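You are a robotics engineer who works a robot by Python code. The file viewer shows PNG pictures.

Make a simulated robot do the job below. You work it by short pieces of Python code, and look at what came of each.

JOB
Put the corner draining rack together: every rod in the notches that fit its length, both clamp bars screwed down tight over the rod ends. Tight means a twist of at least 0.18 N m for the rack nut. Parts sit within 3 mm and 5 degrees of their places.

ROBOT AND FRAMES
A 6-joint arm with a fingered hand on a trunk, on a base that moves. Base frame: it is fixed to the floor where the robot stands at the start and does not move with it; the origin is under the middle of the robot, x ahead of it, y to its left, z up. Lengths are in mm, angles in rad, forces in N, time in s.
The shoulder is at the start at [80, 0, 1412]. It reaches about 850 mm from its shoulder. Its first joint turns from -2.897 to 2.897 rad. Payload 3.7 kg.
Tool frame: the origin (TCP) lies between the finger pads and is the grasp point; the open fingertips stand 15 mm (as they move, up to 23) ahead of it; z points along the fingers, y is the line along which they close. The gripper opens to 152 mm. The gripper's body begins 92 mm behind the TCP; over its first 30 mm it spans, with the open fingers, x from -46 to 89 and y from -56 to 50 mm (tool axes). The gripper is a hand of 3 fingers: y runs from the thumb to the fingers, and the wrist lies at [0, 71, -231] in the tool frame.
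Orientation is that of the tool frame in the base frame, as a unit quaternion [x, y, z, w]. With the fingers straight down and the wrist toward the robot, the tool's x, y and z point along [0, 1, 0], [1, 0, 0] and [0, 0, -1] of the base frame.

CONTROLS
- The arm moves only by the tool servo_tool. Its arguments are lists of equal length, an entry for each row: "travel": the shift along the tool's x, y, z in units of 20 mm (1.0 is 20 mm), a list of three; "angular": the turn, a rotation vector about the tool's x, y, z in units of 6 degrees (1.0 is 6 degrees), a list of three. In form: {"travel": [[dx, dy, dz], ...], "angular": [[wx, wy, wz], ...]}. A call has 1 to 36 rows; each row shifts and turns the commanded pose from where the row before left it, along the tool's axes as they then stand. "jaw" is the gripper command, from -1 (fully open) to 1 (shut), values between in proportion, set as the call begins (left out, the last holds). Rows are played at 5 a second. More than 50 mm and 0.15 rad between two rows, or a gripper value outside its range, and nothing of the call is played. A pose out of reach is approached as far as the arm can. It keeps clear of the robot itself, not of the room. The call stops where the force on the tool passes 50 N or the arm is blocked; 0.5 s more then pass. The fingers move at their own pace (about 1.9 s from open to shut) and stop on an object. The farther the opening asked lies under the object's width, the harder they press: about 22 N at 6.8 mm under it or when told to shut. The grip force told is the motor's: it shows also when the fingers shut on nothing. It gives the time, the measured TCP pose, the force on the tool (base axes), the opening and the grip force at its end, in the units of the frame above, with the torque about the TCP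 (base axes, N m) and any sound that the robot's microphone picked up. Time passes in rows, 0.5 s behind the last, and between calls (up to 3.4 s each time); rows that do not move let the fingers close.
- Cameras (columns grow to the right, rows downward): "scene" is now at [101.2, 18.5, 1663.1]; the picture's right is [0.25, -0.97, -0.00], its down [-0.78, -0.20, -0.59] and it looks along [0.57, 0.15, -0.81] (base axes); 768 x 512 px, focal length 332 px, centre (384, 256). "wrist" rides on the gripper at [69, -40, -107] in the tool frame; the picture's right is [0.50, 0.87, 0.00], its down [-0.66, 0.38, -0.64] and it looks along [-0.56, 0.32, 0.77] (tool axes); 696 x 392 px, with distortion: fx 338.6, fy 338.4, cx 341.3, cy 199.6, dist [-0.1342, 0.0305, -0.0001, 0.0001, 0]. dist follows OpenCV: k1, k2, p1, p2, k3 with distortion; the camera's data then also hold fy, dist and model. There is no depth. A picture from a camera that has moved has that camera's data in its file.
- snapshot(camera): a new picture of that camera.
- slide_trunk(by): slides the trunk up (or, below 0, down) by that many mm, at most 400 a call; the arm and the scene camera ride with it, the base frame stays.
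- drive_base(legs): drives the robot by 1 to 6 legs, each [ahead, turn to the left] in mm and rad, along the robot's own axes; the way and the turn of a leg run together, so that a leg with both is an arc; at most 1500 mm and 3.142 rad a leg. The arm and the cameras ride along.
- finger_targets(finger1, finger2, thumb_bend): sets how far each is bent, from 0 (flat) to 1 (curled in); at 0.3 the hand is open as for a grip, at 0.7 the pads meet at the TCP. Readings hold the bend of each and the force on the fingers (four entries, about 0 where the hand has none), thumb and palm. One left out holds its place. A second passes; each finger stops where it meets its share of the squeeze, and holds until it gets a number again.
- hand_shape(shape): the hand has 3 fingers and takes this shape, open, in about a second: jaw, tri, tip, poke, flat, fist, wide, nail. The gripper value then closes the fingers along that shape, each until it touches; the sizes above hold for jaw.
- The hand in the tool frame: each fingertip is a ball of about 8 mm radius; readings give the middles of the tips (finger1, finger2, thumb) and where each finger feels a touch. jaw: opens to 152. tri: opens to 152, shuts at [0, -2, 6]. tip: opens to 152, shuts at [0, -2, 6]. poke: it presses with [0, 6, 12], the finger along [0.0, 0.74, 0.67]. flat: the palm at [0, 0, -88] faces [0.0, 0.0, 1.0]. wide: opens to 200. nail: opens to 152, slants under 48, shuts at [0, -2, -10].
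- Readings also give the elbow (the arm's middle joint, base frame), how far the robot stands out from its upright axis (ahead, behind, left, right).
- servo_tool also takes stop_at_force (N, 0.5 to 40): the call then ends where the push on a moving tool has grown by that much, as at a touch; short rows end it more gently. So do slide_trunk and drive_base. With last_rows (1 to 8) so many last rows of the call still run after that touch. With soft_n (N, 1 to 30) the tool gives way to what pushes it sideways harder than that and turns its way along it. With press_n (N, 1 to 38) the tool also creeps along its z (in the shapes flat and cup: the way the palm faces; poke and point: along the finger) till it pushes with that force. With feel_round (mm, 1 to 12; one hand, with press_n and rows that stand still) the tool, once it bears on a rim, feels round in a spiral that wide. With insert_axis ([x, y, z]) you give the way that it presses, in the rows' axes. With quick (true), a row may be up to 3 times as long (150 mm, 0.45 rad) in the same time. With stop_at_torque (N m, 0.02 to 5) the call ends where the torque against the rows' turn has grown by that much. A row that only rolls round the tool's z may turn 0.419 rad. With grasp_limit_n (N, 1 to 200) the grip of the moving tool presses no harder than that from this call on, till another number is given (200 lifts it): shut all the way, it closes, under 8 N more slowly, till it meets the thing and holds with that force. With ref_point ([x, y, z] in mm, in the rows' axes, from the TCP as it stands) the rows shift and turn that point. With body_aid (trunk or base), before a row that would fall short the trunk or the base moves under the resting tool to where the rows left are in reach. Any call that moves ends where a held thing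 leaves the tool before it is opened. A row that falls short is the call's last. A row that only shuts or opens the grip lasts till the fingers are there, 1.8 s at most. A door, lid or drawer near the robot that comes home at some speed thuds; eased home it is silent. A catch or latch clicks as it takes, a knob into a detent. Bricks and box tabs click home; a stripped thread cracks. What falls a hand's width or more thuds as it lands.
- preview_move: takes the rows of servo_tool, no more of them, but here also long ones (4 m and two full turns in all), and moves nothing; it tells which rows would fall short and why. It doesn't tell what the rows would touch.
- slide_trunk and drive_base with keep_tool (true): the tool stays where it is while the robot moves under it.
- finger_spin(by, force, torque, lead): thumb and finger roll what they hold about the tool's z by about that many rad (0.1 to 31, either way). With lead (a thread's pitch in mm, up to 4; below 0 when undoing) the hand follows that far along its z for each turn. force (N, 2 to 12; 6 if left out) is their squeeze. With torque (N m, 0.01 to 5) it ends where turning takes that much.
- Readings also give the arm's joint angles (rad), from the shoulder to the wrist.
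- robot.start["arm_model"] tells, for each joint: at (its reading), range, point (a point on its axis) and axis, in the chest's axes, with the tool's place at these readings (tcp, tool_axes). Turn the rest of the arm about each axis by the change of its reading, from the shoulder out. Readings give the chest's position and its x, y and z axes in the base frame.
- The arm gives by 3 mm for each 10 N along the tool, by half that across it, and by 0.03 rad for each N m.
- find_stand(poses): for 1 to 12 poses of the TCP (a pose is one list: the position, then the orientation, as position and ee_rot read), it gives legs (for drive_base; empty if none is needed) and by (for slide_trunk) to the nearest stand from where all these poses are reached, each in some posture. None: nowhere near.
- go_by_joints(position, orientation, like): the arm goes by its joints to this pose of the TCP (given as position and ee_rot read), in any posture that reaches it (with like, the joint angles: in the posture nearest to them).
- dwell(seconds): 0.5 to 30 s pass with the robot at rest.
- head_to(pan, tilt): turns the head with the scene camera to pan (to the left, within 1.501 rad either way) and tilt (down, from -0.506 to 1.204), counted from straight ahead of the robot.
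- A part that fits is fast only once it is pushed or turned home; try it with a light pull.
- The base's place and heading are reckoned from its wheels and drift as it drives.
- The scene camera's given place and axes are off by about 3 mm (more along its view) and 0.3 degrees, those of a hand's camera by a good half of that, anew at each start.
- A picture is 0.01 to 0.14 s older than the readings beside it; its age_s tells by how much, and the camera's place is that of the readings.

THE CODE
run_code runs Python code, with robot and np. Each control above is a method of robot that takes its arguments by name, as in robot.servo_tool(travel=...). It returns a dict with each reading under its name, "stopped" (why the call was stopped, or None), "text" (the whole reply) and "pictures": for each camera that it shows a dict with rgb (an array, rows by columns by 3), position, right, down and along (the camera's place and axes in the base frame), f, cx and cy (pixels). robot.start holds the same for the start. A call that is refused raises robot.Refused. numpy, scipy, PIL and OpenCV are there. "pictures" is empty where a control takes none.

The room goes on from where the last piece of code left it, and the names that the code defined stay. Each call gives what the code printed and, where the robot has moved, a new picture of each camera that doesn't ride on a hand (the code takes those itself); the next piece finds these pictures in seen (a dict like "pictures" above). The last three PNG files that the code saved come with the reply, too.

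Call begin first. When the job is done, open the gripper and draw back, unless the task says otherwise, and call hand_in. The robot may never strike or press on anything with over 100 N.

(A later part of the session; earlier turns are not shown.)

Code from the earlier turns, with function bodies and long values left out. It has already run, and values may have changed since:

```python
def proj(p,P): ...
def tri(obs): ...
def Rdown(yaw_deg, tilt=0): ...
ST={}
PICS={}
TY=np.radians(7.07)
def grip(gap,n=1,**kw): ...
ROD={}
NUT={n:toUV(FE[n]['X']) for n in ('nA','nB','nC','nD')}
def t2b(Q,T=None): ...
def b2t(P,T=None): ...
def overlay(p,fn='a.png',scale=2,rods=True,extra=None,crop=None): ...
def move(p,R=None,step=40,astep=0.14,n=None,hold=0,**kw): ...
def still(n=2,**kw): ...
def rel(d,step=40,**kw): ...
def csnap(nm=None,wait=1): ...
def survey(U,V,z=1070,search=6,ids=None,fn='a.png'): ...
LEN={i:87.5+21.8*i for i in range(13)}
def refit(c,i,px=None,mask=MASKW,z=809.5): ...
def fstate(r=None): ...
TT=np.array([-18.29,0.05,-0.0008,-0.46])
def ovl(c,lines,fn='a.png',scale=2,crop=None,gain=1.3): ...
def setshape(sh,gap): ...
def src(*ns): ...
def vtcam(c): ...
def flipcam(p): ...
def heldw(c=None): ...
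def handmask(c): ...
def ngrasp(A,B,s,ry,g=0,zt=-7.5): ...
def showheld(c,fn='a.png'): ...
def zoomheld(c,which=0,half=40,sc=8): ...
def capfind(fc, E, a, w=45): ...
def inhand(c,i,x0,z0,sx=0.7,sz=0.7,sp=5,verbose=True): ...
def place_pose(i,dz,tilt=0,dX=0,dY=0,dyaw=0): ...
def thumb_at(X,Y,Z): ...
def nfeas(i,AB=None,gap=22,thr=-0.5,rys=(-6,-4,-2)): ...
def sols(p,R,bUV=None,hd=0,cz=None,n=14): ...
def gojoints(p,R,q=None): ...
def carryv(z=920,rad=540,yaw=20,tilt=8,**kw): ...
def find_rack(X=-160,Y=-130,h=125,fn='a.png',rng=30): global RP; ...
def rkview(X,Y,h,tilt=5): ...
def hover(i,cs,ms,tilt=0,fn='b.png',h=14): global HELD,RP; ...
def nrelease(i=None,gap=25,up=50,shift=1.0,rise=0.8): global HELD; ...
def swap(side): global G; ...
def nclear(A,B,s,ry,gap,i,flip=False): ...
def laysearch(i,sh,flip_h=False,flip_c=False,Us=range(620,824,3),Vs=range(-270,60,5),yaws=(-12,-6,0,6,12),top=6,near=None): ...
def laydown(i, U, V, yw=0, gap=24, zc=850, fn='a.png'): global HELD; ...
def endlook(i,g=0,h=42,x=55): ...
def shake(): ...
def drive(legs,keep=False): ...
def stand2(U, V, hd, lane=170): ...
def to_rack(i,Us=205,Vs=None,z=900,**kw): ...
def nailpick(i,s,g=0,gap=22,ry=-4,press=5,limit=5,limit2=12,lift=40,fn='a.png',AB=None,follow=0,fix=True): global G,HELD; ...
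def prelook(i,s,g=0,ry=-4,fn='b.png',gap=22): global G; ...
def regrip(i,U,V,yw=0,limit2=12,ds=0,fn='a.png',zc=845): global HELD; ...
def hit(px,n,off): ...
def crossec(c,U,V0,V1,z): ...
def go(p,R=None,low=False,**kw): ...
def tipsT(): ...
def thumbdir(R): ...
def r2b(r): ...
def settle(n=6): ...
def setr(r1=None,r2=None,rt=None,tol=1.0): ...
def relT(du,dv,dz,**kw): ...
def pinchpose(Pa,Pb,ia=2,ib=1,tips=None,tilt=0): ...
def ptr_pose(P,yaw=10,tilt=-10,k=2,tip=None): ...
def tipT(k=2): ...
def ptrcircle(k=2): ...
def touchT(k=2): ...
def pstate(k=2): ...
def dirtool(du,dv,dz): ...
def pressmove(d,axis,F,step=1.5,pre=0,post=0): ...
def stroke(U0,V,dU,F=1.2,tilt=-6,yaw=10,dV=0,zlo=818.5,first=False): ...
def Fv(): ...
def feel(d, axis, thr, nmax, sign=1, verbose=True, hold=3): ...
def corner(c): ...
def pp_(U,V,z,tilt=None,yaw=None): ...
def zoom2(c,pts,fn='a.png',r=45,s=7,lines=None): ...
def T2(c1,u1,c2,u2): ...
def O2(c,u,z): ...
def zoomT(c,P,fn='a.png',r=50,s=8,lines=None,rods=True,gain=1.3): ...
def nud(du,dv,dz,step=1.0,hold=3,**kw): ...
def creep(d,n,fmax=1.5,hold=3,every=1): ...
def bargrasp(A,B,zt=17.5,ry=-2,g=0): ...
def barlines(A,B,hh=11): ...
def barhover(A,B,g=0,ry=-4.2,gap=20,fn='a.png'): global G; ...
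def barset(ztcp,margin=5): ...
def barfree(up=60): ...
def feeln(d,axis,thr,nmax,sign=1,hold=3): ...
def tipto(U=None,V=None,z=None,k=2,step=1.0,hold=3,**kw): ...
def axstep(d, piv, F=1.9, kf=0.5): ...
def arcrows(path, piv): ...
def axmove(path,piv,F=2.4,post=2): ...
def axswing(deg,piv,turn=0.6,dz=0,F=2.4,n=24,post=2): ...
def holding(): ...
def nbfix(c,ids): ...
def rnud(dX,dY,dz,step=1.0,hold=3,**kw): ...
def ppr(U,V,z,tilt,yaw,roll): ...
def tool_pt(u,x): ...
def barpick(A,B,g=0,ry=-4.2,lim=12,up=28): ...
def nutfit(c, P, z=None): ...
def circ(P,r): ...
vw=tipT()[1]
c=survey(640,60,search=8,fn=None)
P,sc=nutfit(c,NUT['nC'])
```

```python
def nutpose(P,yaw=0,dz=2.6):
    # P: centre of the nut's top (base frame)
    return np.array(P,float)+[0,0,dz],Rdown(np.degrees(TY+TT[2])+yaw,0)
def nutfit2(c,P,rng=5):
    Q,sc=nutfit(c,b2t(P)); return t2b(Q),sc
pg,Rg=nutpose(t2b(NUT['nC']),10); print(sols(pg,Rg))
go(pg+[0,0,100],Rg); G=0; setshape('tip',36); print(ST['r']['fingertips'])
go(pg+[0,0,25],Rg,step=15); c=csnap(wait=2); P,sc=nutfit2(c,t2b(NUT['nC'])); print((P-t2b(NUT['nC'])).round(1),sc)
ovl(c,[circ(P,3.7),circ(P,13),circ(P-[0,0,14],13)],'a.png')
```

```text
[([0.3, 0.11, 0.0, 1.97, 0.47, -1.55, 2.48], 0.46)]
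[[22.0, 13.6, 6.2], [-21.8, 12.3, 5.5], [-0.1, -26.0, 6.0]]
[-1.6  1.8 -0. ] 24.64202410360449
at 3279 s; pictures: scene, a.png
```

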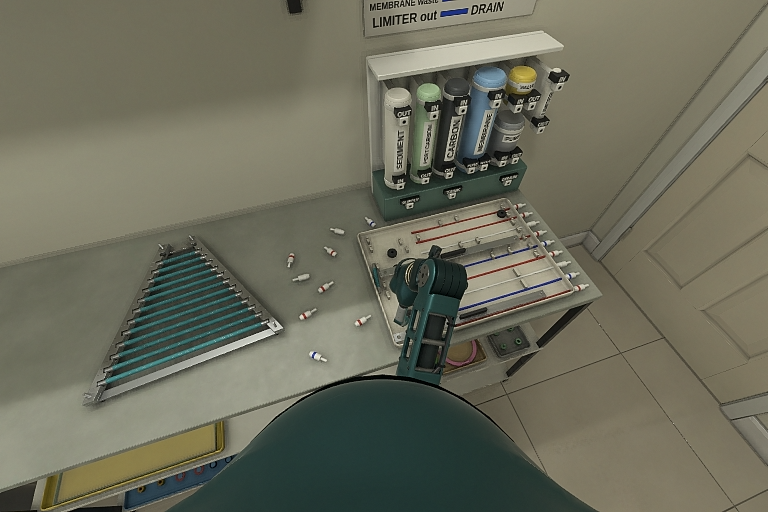

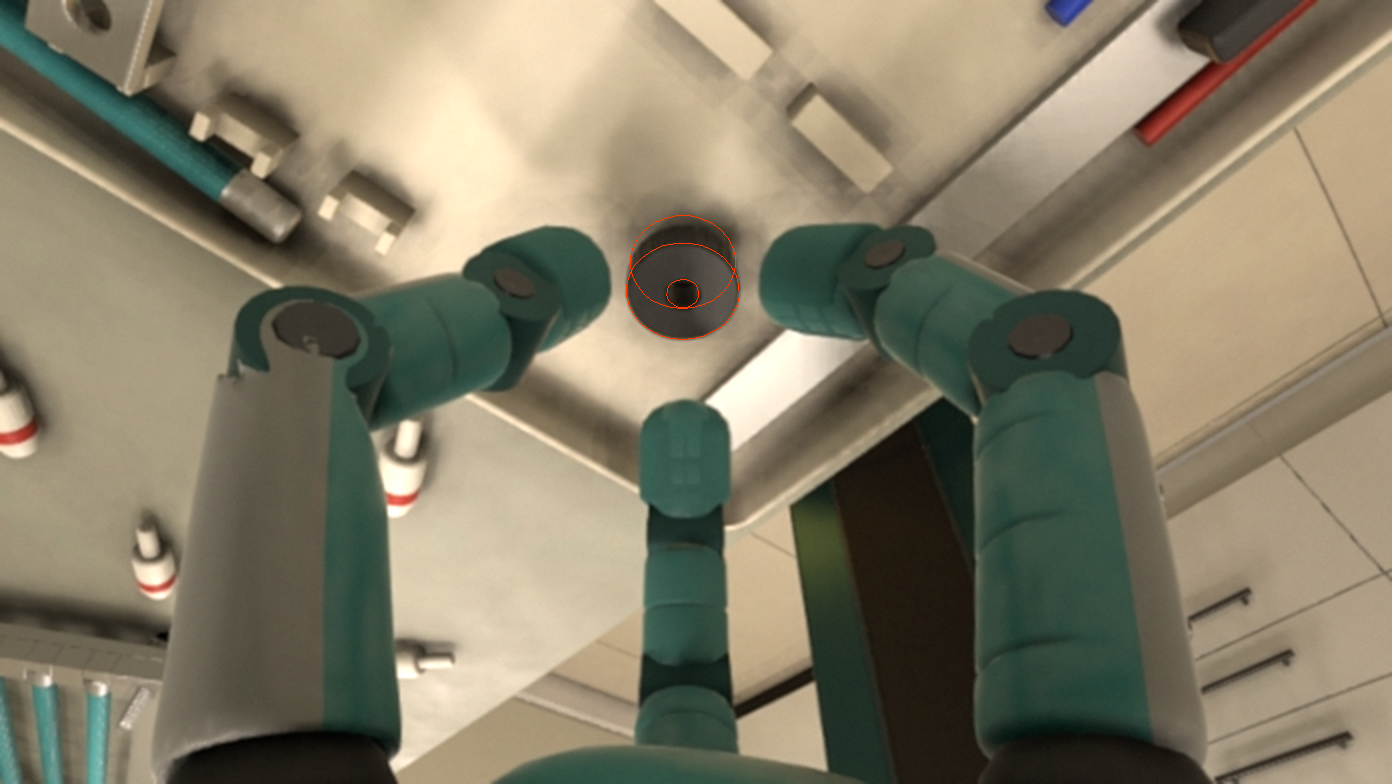

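```python
c_close=c
cs=[c]
for yaw in (45,-5):
    pg2,Rg2=nutpose(t2b(NUT['nC']),yaw); d=Rg2@np.array([0.866,-0.5,0])
    go(pg2+[0,0,18]+d*(45 if yaw==45 else -25),Rg2,low=True,step=10); cs.append(csnap(wait=2))
obs=[]
for cc in cs:
    P,sc=nutfit2(cc,t2b(NUT['nC'])); obs.append((cc,proj(cc,P))); print(b2t(P).round(1),round(sc,1))
X,res=tri(obs); print(b2t(X).round(1),np.round(res,2))
zoom2(cs[1],[X-[0,0,6]],r=40,s=10)
```

```text
[594.9  66.9 817.6] 24.6
[591.3  58.5 817.6] 1.0
[595.5  66.6 817.6] 27.3
[598.8  60.2 827.7] [1.87 4.02 2.43]
at 3284 s; pictures: scene, a.png
```

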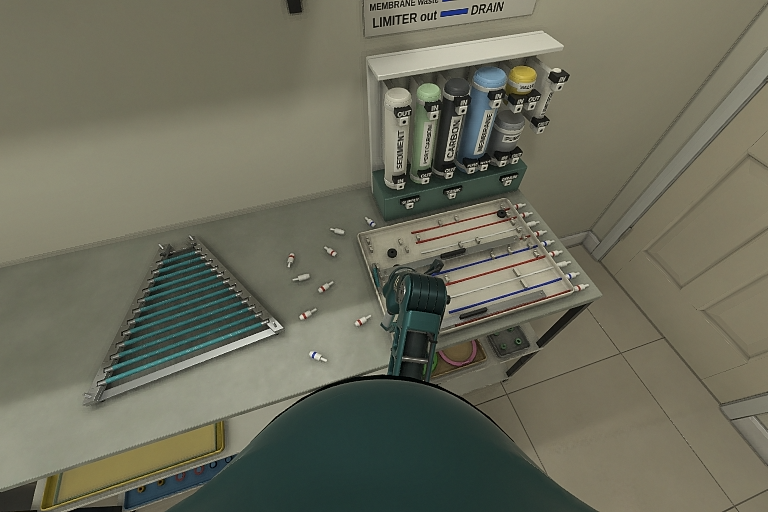

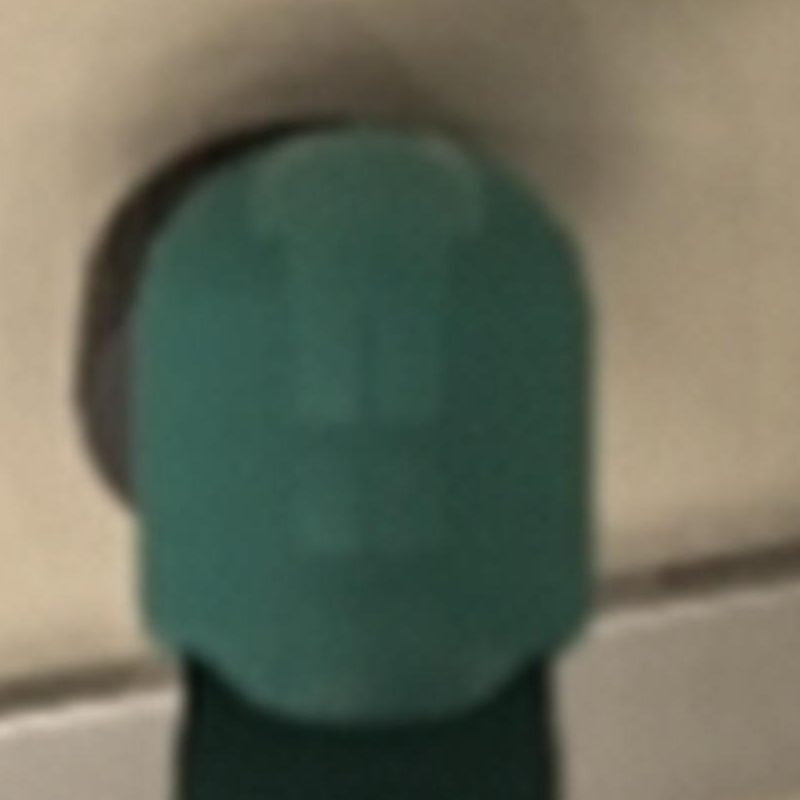

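```python
Pn=t2b([595.8,65.8,817.6]); pg,Rg=nutpose(Pn,10)
go(pg+[0,0,28],Rg,low=True,step=10); grip(3); still(3); print(ST['r']['fingertips'])
move(pg+[0,0,21],Rg,step=3,hold=2)
for k in range(16):
    nud(0,0,-0.8,hold=3)
    if Fv()[2]>0.7: break
fstate(); print([touchT(k) for k in range(3)])
nud(0,0,8,step=3,hold=0); grip(36); still(2)
# look at nut A from the side
print(b2t(ST['p']))
cc=csnap(wait=0); zoom2(cs[2],[t2b(NUT['nC'])-[0,0,5]],r=40,s=10)
```

```text
[[8.2, 5.3, 5.7], [-8.4, 4.9, 6.5], [1.0, -10.5, 5.6]]
z 834.7 F [0.87, -0.47, 1.96] T [0.02, -0.03, -0.02] gap 2.2 ff 0.1 [0.4, 0.5, 0.0, 0.1, 1.1, 0.0] [[8.2, 5.3, 5.7], [-8.4, 4.9, 6.5], [1.0, -10.5, 5.6]] [[5.1, 5.9, 17.2], [-6.8, 4.0, 15.8], [-0.8, -11.3, 15.9]]  []
[array([590.7,  60. , 817.5]), array([590.5,  72. , 818.9]), array([606.6,  68.7, 818.8])]
[596.17490509  65.96231584 842.41887607]
at 3299 s; pictures: scene, a.png
```

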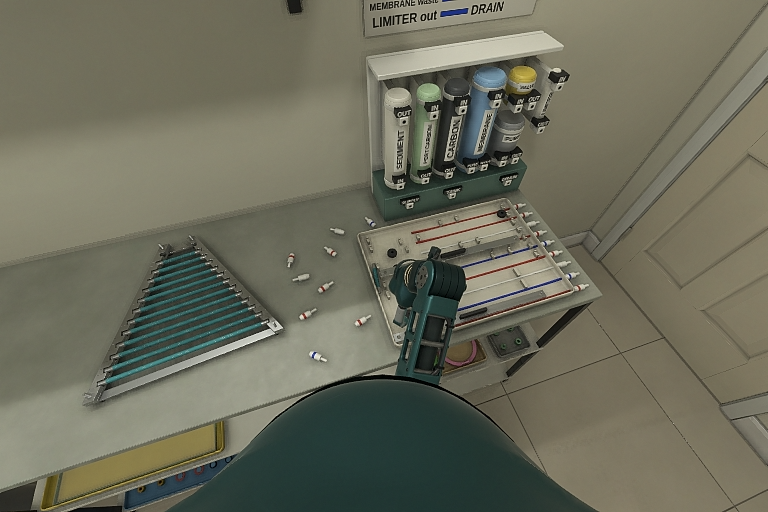

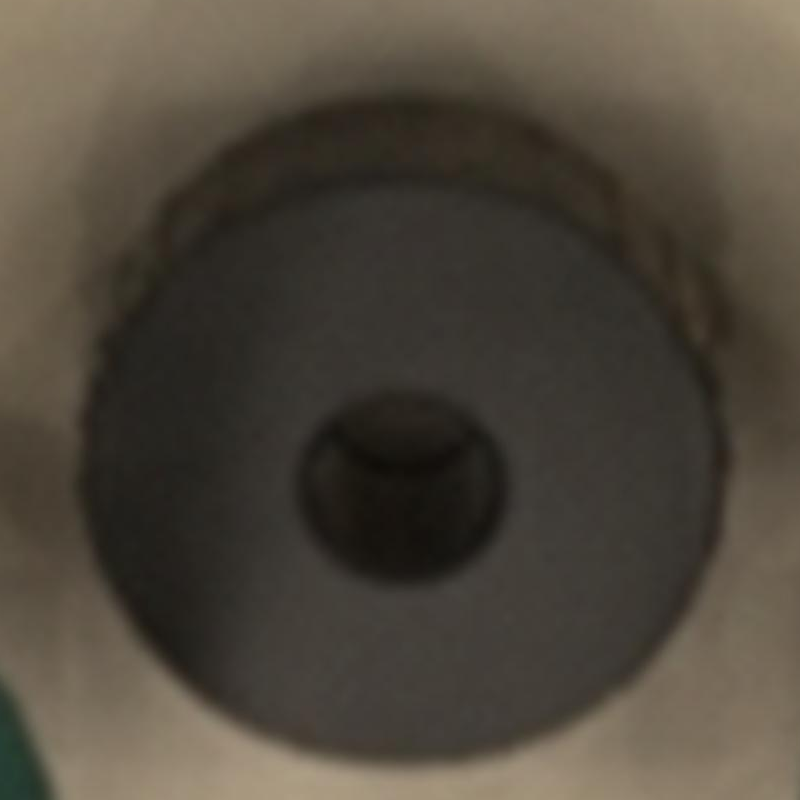

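```python
def nutpick(P,yaw,lim=10,up=35):
    pg,Rg=nutpose(P,yaw,3.2)
    move(pg+[0,0,14],Rg,step=4,hold=1)
    for k in range(20):
        dz=ST['p'][2]-pg[2]
        if dz<-3: break
        e=(pg-ST['p'])[:2]*0.4; rel([e[0],e[1],-(2.5 if dz>5 else 0.7)],hold=3)
        if Fv()[2]>0.7: break
    fstate(); print('dz',(ST['p']-pg).round(1))
    if ST['p'][2]>pg[2]+3.5: print('stands high'); return False
    nud(0,0,0.4,hold=0); still(8,jaw=1,grasp_limit_n=lim); still(3); fstate(); ST['npick']=(P.copy(),ST['p'].copy())
    nud(0,0,up,step=4,hold=4); fstate(); return ST['r']['finger_force']>3 and ST['r']['finger_gap']>12
ok=nutpick(Pn+[0,0,0.6],10); print(ok)
c=csnap(wait=0); PICS['nut_held']=c; ovl(c,[circ(ST['p']-[0,0,3.5],3.7),circ(ST['p']-[0,0,3.5],13)],'a.png',crop=(230,60,460,260),scale=4)
```

```text
z 820.2 F [0.04, 0.16, 2.2] T [-0.01, 0.0, 0.02] gap 34.9 ff 0.0 [0.8, 1.2, 0.0, 0.1, 0.5, 0.0] [[23.4, 12.9, 6.3], [-22.5, 12.9, 6.7], [0.3, -25.7, 6.1]] [[21.7, 14.2, 16.2], [-21.8, 12.6, 16.6], [-1.6, -27.7, 15.9]]  []
dz [-0.1  0.2 -1.2]
z 819.8 F [-0.06, -0.05, -0.19] T [-0.02, 0.01, 0.01] gap 21.8 ff 9.7 [9.8, 9.4, 0.0, 0.1, 9.3, 0.0] [[16.7, 9.5, 6.3], [-16.7, 10.3, 5.6], [0.6, -16.8, 5.5]] [[10.7, 5.4, 6.1], [-11.5, 7.6, 7.3], [0.1, -12.1, 5.7]]  []
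z 853.8 F [-0.02, 0.29, -0.04] T [0.01, 0.03, 0.03] gap 21.8 ff 9.3 [9.5, 9.4, 0.0, 0.0, 9.2, 0.0] [[16.7, 9.5, 6.3], [-16.7, 10.3, 5.6], [0.6, -16.8, 5.5]] [[11.0, 7.3, 6.2], [-11.7, 6.9, 6.5], [-0.1, -11.9, 5.8]]  []
True
at 3317 s; pictures: scene, a.png
```

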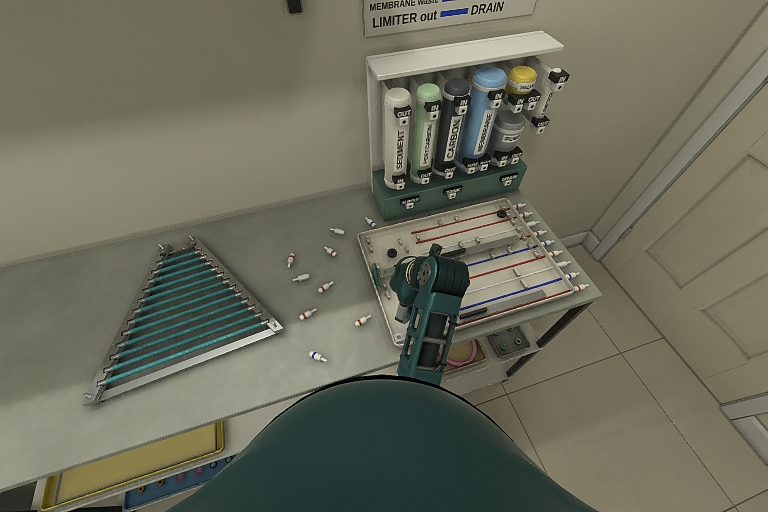

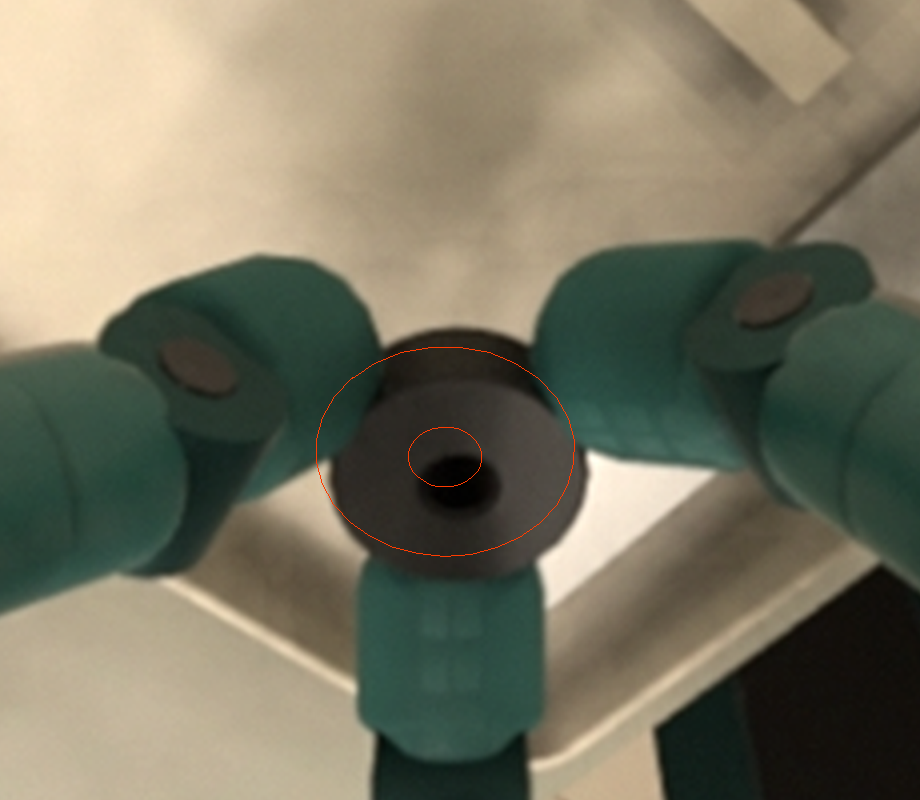

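```python
def nutset(U,V,yaw=10):
    pg,Rg=nutpose(t2b([U,V,817.6]),yaw,2.5)
    go(np.r_[pg[:2],ST['p'][2]],Rg,step=12); move(pg+[0,0,5],Rg,step=4,hold=2)
    for k in range(14):
        nud(0,0,-0.7,hold=3)
        if Fv()[2]>0.6: break
    fstate(); nud(0,0,0.5,hold=0); still(4,grasp_limit_n=2); grip(36); still(3); nud(0,0,15,step=3,hold=0); nud(0,0,45,step=15,hold=0,grasp_limit_n=200)
nutset(618,-130); NUT['nC']=np.array([618,-130,817.6])
c=survey(700,70,search=6,fn=None); refit(c,0)
still(2,jaw=-1,grasp_limit_n=200); tp=settle(); TL=-8; YW=0
go(*pp_(760,108,900)); go(*pp_(778,108,845)); move(*pp_(778,108.5,830),step=5); move(*pp_(778,108.5,821),step=2,hold=3); pstate()
feeln((0,0.6,0),1,0.5,12,-1); vw=tipT()[1]; nud(0,-2.5,0,hold=3); pstate()
creep((0,0,-2),4,fmax=1.2)
```

```text
z 818.6 F [-0.15, 0.14, 1.85] T [0.0, -0.03, 0.01] gap 21.5 ff 9.9 [9.8, 9.4, 0.1, 0.1, 10.4, 0.0] [[16.4, 8.6, 5.6], [-16.4, 10.4, 6.5], [0.6, -16.8, 5.5]] [[10.8, 5.1, 5.9], [-11.9, 6.7, 6.3], [0.0, -13.0, 6.4]]  []
tray 11 / 14 [-2.534949e+02 -3.430020e+01 -6.400000e-03 -3.382000e-01] res px 0.17
rod 0 [764.9 104.3 809.5] [678.4 115.5 809.5] moved [-0.1  0.4  0. ] [-0.1  0.3  0. ] L 87.2 16 1 1 10.2
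tip [778.  108.5 821.2] touch None F(U,V,z) [-0.4  0.   0. ] ff 0.0 
tip [779.1 113.  820.8] touch [779.1 119.8 822.1] F(U,V,z) [-0.3 -1.1 -0.3] ff 1.1 
tip [777.7 111.7 820.6] touch None F(U,V,z) [ 0.1 -0.2  0.1] ff 0.3 
tip [777.5 111.2 818.9] touch None F(U,V,z) [-0.  -0.4  0.2] ff 0.2 
tip [777.4 111.4 816.7] touch None F(U,V,z) [-0.2 -0.5 -0. ] ff 0.2 
tip [777.2 111.1 814.6] touch None F(U,V,z) [-0.  -0.2 -0.2] ff 0.0 
tip [777.1 111.5 812.6] touch None F(U,V,z) [ 0.2 -0.1  0.1] ff 0.2
at 3370 s; pictures: scene
```

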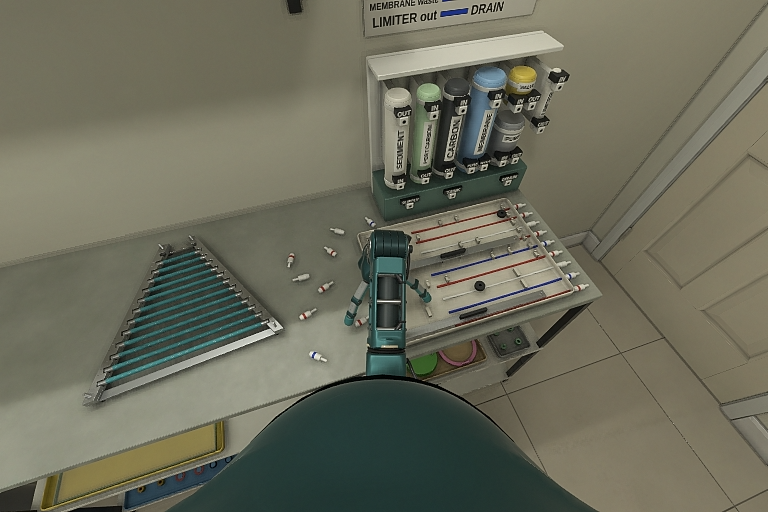

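```python
def chanpush(Uend,V,z=812.2,step=3,fmax=1.4,every=3):
    k=0
    while tipsT()[2][0]>Uend:
        t=tipsT()[2]; F=Fv()
        nud(-step,np.clip(0.4*(V-t[1])+0.4*F[1],-0.8,0.8),np.clip(0.4*(z-t[2])+0.3*max(0,F[2]-0.2),-0.6,0.6),step=1.6,hold=2)
        if k%every==0: pstate()
        k+=1
        if np.linalg.norm(Fv())>fmax: pstate(); return False
    return True
tipto(None,108.8,812.2); ok=chanpush(715,108.8)
c=csnap(wait=1); ovl(c,[],'a.png',gain=1.3)
```

```text
tip [773.8 109.1 812.4] touch None F(U,V,z) [0.  0.1 0.2] ff 0.4 
tip [764.8 109.3 812. ] touch [763.8 108.5 806.1] F(U,V,z) [ 0.4 -0.6  0.7] ff 0.4 
tip [757.3 109.1 812.1] touch None F(U,V,z) [ 0.3 -0.3 -0.2] ff 0.0 
tip [748.2 109.  811.9] touch None F(U,V,z) [ 0.4 -0.3  0.1] ff 0.1 
tip [738.5 108.7 812.7] touch None F(U,V,z) [ 0.3 -0.2 -0. ] ff 0.1 
tip [729.5 108.6 812.2] touch None F(U,V,z) [-0.2 -0.1  0.1] ff 0.1 
tip [720.5 108.9 812.1] touch None F(U,V,z) [-0.3  0.3 -0. ] ff 0.2
at 3391 s; pictures: scene, a.png
```

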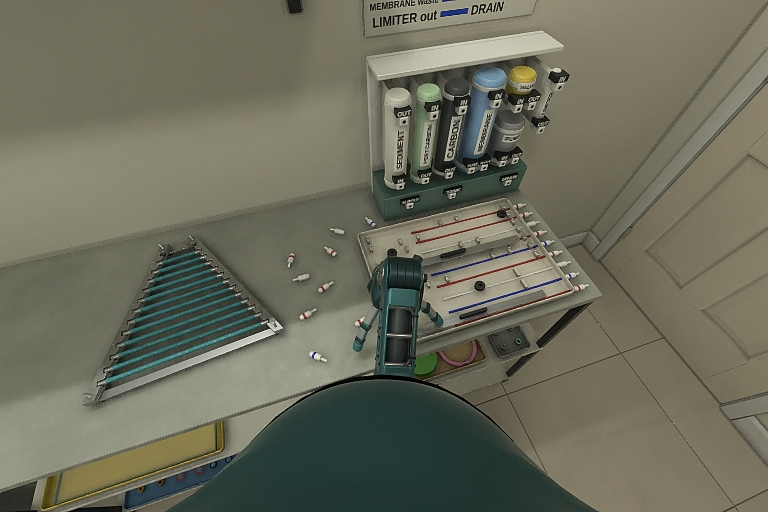

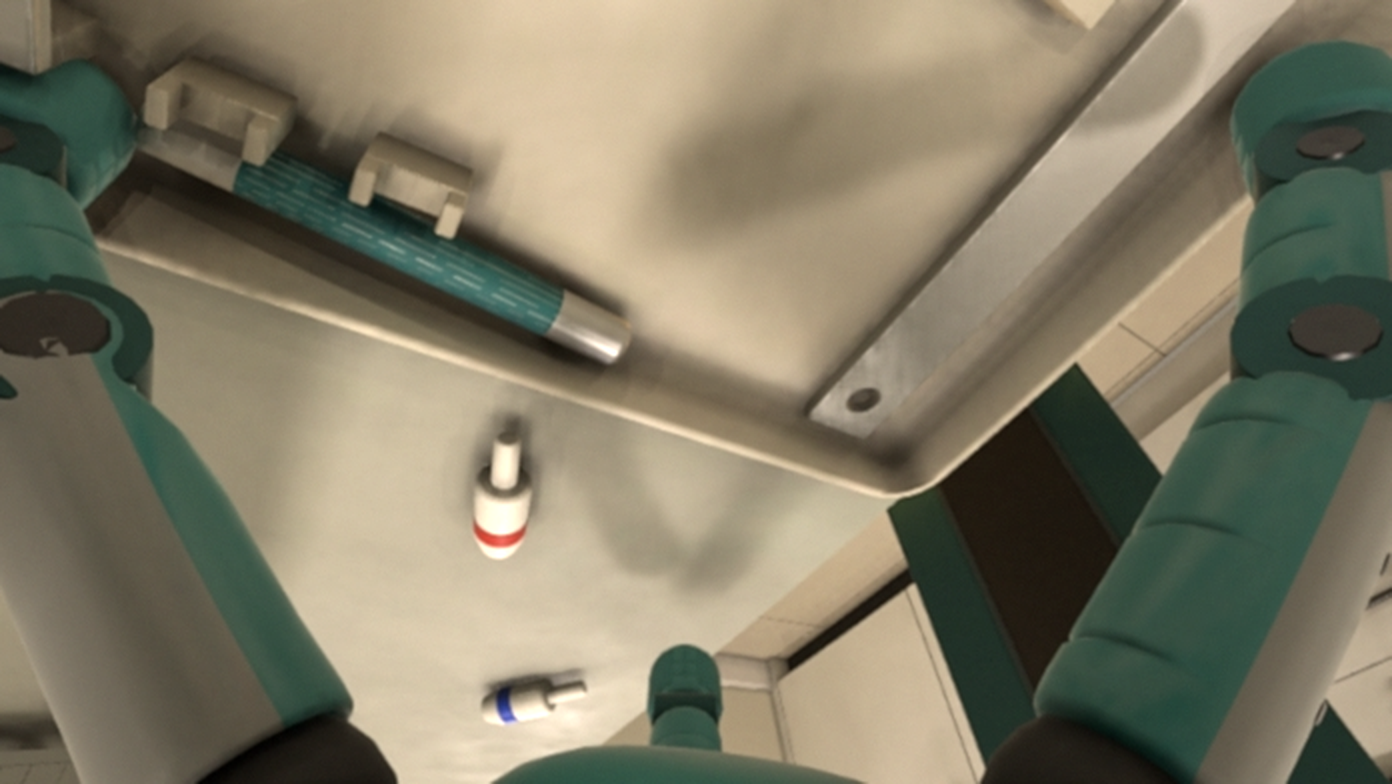

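```python
ok=chanpush(668,108.8,every=4)
if ok: ok=chanpush(654,109.5,step=1.5,fmax=1.6,every=1)
c=csnap(wait=1); ovl(c,[],'a.png',gain=1.3)
```

```text
tip [711.7 108.7 812. ] touch None F(U,V,z) [ 0.2 -0.1  0. ] ff 0.1 
tip [699.3 109.1 812.2] touch None F(U,V,z) [-0.  -0.  -0.1] ff 0.2 
tip [687.1 108.7 812.5] touch None F(U,V,z) [ 0.4  0.1 -0.1] ff 0.1 
tip [674.5 109.  812.3] touch None F(U,V,z) [-0.3 -0.   0.1] ff 0.2 
tip [664.  109.  812.4] touch [656.4 110.  810.8] F(U,V,z) [ 0.2 -0.1 -0.1] ff 0.4 
tip [662.6 108.6 812.2] touch [654.8 108.4 811.5] F(U,V,z) [ 1.   0.3 -0.1] ff 0.6 
tip [660.6 109.1 812.3] touch [652.7 109.2 810.6] F(U,V,z) [ 0.4 -0.1 -0.3] ff 0.5 
tip [659.3 109.4 812. ] touch [651.9 110.  810.9] F(U,V,z) [0.7 0.2 0.3] ff 0.5 
tip [658.1 109.7 812. ] touch [650.5 110.6 811.3] F(U,V,z) [ 0.1 -0.5  0. ] ff 0.5 
tip [656.8 109.7 811.8] touch [648.9 108.4 811.6] F(U,V,z) [0.4 0.  0.3] ff 0.7 
tip [655.1 109.9 812. ] touch [648.2 110.2 811.3] F(U,V,z) [ 0.4 -0.   0.1] ff 0.7 
tip [653.8 110.1 812.4] touch [645.9 109.2 810.2] F(U,V,z) [ 0.5 -0.2 -0.3] ff 0.5
at 3411 s; pictures: scene, a.png
```

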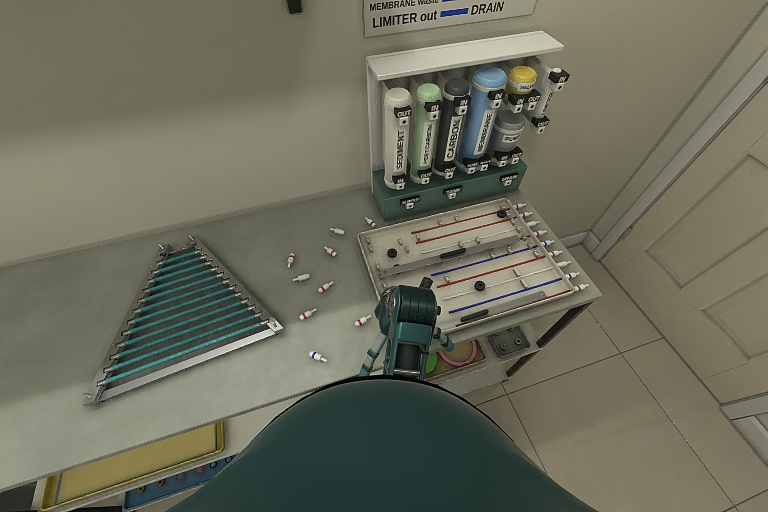

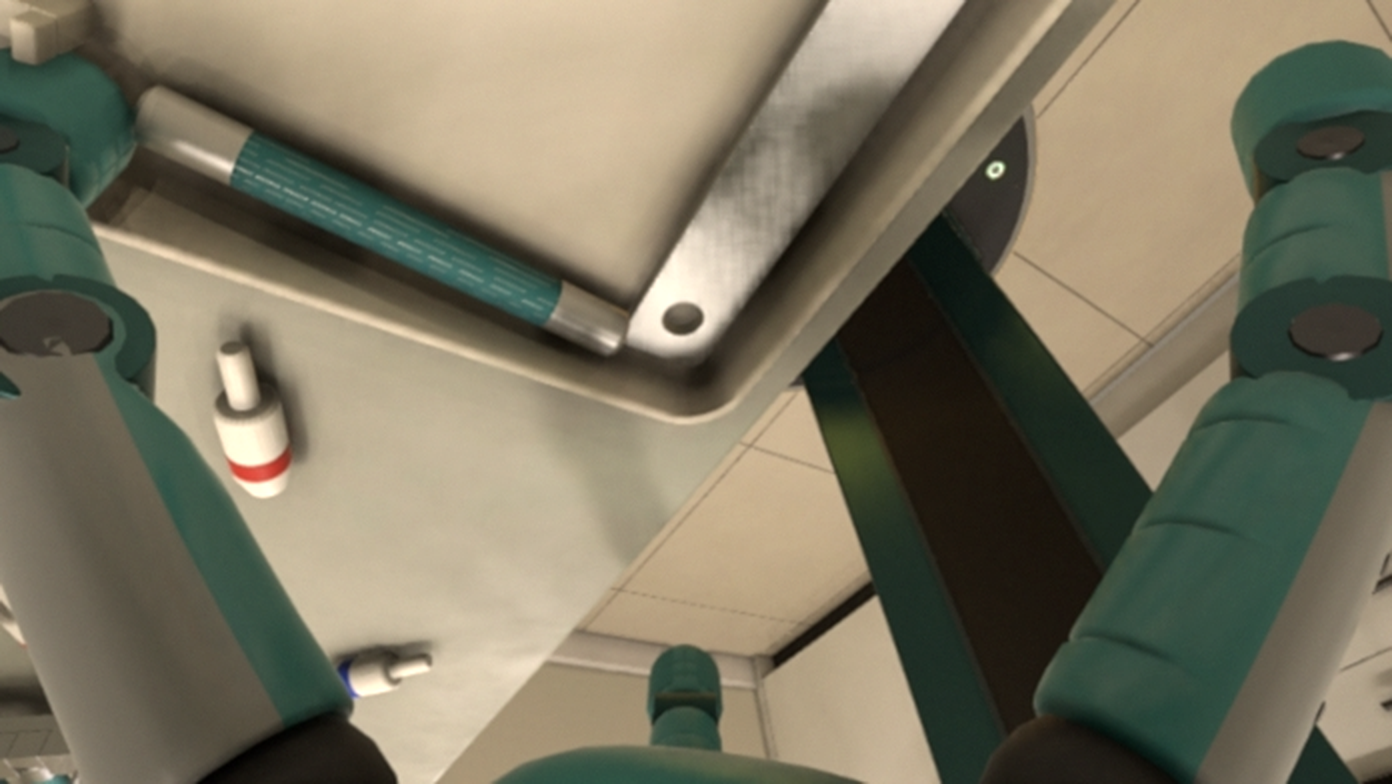

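```python
nud(2,0,0,hold=0); nud(0,0,12,step=3,hold=0); tipto(638,110.5,824,step=2); pstate()
feeln((0,0.5,0),1,0.5,10,-1); nud(0,-0.9,0,hold=3); pstate()
for k in range(14):
    F=Fv(); nud(0,np.clip(0.3*F[1],-0.4,0.2),-1.0,hold=3); pstate()
    if tipsT()[2][2]<812.8 or Fv()[2]>2.0: break
if tipsT()[2][2]<814:
    for k in range(12):
        t=tipsT()[2]; nud(-0.7,-3,np.clip(0.4*(812.5-t[2]),-0.6,0.6),step=1.0,hold=1)
        if np.linalg.norm(Fv())>1.5: pstate(); break
c=csnap(wait=3); pstate(); ovl(c,[],'a.png',gain=1.3)
```

```text
tip [637.9 110.1 823.8] touch None F(U,V,z) [-0.  -0.4 -0.2] ff 0.1 
tip [637.2 113.6 824.9] touch [636.6 119.4 824. ] F(U,V,z) [ 0.7 -0.8  0.4] ff 0.8 
tip [637.2 112.8 825. ] touch [636.2 119.2 824.6] F(U,V,z) [ 0.4 -0.8  0.5] ff 0.6 
tip [637.  112.6 823.8] touch [636.3 120.6 822. ] F(U,V,z) [ 0.3 -0.3 -0.1] ff 0.3 
tip [636.6 113.1 823.3] touch None F(U,V,z) [ 0.2 -0.3 -0.1] ff 0.0 
tip [637.  113.  822.4] touch None F(U,V,z) [ 0.1 -0.  -0.3] ff 0.1 
tip [638.5 112.1 821.5] touch [643.  110.3 815. ] F(U,V,z) [ 0.6 -0.1  0.9] ff 1.3 
tip [638.7 113.1 819.8] touch [641.8 109.4 813.4] F(U,V,z) [ 0.4 -0.2  1.9] ff 2.3 
tip [637.4 112.4 820.1] touch [642.2 108.4 813.8] F(U,V,z) [ 1.2 -0.1  2.1] ff 2.7 
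tip [637.3 112.4 819.3] touch [639.3 109.5 813. ] F(U,V,z) [ 0.6 -0.1  2.8] ff 2.7
at 3434 s; pictures: scene, a.png
```

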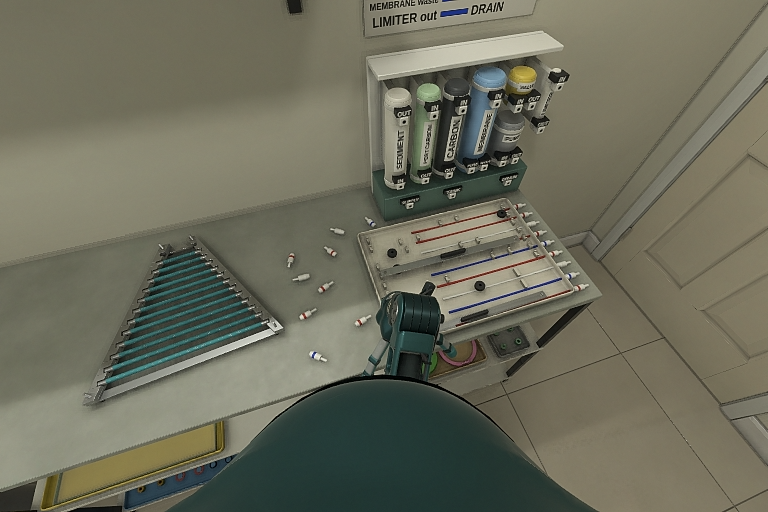

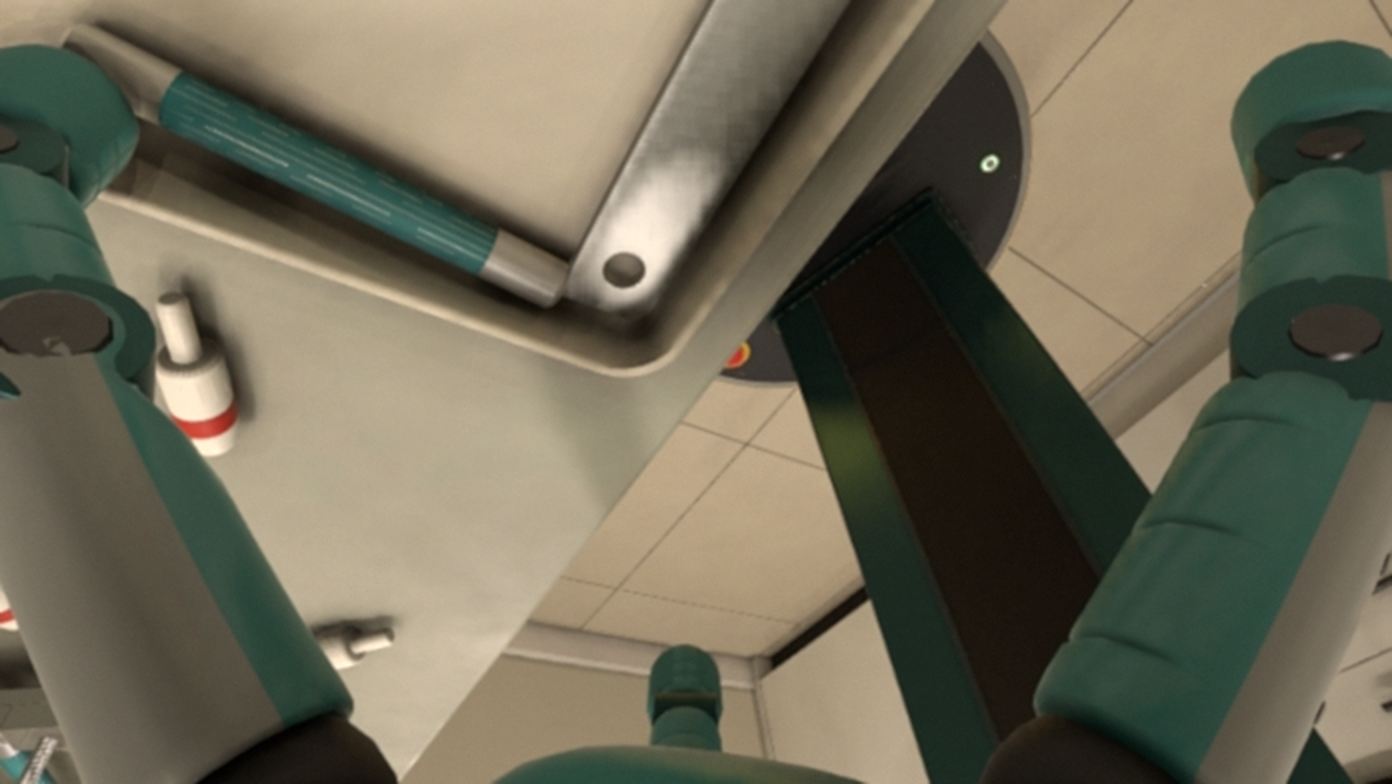

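```python
import time
pstate()
nud(0,0,6); pstate()
c=robot.snapshot(camera='wrist')['pictures']['wrist']
from PIL import Image
Image.fromarray(c['rgb']).resize((1392,784),Image.LANCZOS).save('w.png')
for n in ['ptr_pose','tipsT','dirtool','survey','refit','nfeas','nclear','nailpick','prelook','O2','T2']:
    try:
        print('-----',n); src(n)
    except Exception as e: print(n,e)
```

```text
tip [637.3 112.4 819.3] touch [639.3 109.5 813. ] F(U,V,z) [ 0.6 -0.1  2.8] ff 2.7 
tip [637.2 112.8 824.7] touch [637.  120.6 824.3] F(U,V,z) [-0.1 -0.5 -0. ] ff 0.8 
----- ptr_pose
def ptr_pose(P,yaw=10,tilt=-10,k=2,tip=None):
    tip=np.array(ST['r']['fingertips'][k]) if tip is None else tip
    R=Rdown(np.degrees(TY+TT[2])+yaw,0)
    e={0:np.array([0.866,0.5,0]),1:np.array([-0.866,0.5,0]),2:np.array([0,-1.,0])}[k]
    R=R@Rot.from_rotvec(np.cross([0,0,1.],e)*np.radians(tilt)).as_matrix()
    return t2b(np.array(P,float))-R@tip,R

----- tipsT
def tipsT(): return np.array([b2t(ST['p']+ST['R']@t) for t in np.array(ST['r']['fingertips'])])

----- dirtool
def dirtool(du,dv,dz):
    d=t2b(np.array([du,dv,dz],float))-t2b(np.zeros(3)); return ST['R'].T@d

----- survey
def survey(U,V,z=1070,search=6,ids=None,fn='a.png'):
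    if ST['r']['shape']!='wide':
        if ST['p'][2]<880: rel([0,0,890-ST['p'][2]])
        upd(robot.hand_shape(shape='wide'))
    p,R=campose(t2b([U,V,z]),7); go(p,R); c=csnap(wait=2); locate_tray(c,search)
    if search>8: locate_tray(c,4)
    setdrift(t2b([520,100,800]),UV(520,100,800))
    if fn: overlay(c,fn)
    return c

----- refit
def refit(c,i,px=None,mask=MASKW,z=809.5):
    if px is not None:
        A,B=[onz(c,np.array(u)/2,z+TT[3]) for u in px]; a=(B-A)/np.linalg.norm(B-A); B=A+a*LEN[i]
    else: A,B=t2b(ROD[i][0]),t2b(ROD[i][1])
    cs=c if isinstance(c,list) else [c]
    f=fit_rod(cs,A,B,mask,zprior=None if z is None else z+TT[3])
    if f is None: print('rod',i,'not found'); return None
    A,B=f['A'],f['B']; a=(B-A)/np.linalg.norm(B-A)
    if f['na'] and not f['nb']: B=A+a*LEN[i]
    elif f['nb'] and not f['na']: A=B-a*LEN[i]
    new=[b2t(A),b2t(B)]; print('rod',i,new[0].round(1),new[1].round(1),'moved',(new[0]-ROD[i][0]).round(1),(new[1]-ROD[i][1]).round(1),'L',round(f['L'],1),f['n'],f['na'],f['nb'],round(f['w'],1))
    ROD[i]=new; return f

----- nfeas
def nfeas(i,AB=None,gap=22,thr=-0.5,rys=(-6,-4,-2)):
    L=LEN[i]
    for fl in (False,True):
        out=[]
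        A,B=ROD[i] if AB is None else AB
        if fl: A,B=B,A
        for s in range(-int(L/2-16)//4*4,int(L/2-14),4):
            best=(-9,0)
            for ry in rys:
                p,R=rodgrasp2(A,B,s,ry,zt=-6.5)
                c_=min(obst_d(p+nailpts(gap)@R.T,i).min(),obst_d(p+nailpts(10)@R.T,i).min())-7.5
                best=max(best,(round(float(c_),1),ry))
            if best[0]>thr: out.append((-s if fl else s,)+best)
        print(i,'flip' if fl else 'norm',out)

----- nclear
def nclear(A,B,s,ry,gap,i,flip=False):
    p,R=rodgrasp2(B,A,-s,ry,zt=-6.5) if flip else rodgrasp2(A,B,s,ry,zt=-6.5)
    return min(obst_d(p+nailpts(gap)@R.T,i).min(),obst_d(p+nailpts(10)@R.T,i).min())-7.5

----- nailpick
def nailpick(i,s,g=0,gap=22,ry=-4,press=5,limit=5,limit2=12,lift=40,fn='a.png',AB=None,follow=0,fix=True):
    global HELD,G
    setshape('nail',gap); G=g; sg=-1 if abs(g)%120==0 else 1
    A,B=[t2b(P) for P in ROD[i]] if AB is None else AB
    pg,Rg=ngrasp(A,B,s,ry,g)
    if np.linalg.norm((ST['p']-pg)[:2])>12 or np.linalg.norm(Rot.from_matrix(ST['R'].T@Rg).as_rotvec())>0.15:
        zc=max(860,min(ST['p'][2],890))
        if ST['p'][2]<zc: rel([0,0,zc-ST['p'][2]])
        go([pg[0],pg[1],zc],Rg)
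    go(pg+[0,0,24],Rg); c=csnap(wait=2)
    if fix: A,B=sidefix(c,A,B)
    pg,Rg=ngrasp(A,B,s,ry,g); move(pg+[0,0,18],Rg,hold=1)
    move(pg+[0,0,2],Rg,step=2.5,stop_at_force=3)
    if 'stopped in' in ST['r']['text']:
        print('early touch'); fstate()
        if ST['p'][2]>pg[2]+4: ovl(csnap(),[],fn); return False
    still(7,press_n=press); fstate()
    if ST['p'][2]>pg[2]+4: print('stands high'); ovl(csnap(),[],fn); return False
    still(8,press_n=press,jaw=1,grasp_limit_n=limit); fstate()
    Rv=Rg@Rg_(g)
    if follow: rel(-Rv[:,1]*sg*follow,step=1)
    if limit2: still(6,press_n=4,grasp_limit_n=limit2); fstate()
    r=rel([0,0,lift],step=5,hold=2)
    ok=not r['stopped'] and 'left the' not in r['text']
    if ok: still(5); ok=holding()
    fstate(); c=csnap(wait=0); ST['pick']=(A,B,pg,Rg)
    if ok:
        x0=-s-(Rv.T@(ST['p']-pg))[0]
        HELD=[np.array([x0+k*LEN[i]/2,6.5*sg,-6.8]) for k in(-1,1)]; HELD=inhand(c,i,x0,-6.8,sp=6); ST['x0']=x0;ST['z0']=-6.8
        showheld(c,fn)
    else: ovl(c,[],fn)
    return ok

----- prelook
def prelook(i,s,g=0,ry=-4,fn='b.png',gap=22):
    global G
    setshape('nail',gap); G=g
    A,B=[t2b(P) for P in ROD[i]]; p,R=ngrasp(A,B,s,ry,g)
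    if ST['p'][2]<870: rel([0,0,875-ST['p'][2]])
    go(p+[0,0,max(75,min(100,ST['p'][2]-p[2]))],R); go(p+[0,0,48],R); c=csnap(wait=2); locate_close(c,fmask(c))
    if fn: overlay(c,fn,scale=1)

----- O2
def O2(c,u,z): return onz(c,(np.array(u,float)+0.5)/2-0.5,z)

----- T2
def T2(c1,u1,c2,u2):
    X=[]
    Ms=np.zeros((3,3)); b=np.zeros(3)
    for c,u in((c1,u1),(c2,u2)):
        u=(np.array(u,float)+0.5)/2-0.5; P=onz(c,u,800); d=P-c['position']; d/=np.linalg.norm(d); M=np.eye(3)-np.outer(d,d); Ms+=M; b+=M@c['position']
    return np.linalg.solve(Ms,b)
at 3436 s; pictures: scene, w.png
```

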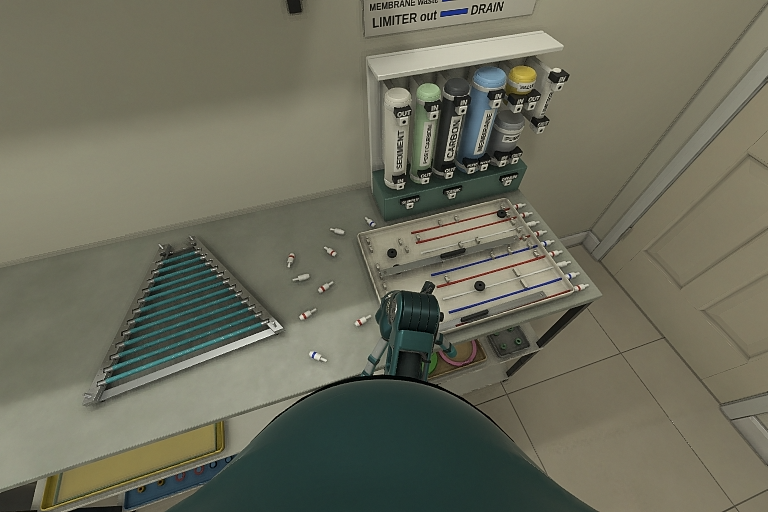

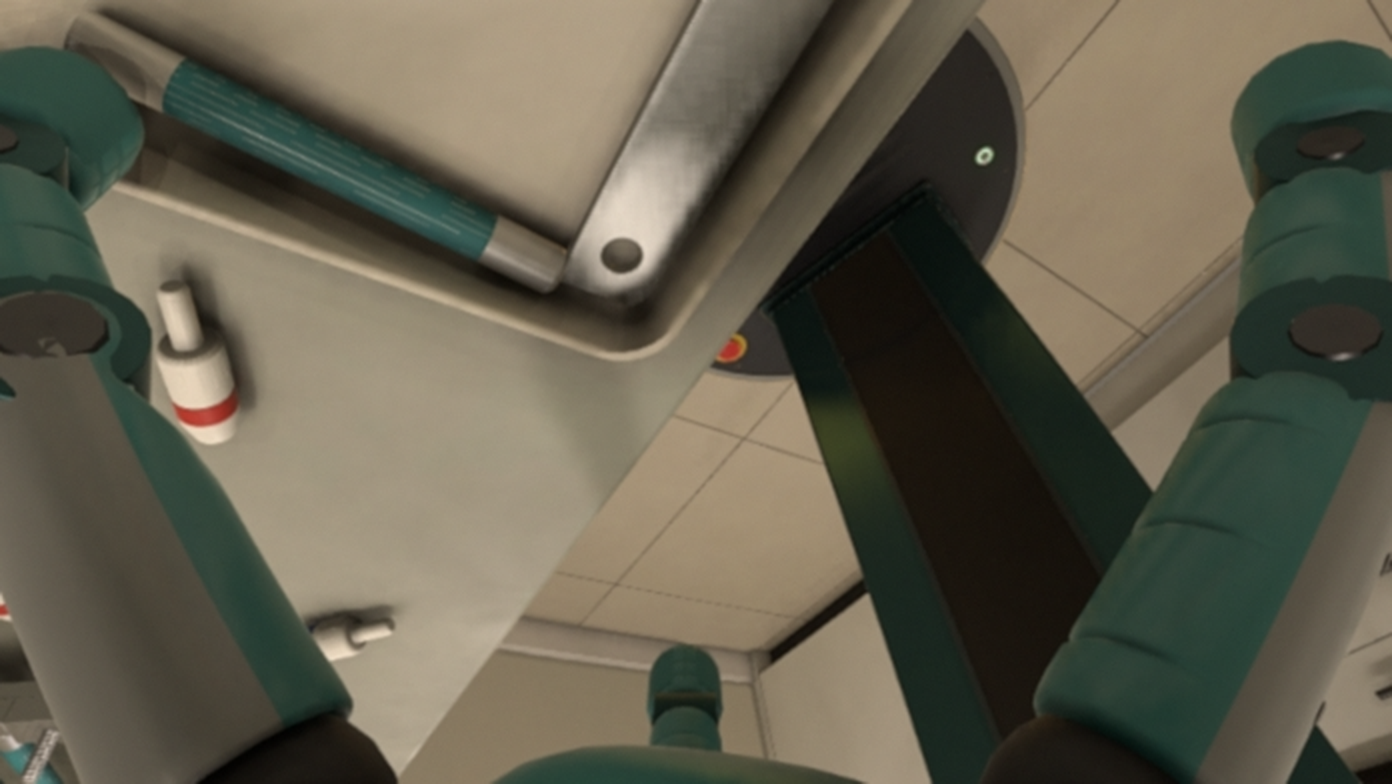

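```python
nud(0,-2,4); pstate()
c=csnap(wait=1)
Image.fromarray(c['rgb']).resize((1392,784),Image.LANCZOS).save('w.png')
for u in [(80,30),(555,272),(620,256),(610,352),(130,190)]:
    print(u,[b2t(O2(c,u,z+TT[3])).round(1) for z in (809,822)])
print(LEN[0],ROD[0])
```

```text
tip [637.1 111.  828. ] touch None F(U,V,z) [ 0.3 -0.2 -0.1] ff 0.0 
(80, 30) [array([644.9, 105.8, 809. ]), array([638.4,  99. , 822. ])]
(555, 272) [array([553.7, 116.8, 809. ]), array([556.8, 108.9, 822. ])]
(620, 256) [array([543.1, 107.3, 809. ]), array([547.2, 100.4, 822. ])]
(610, 352) [array([533.3, 131.7, 809. ]), array([538.5, 122.2, 822. ])]
(130, 190) [array([635.8, 133.5, 809. ]), array([630.2, 123.8, 822. ])]
87.5 [array([764.86807237, 104.2759807 , 809.5000594 ]), array([678.43192449, 115.4804485 , 809.50006198])]
at 3438 s; pictures: scene, w.png
```

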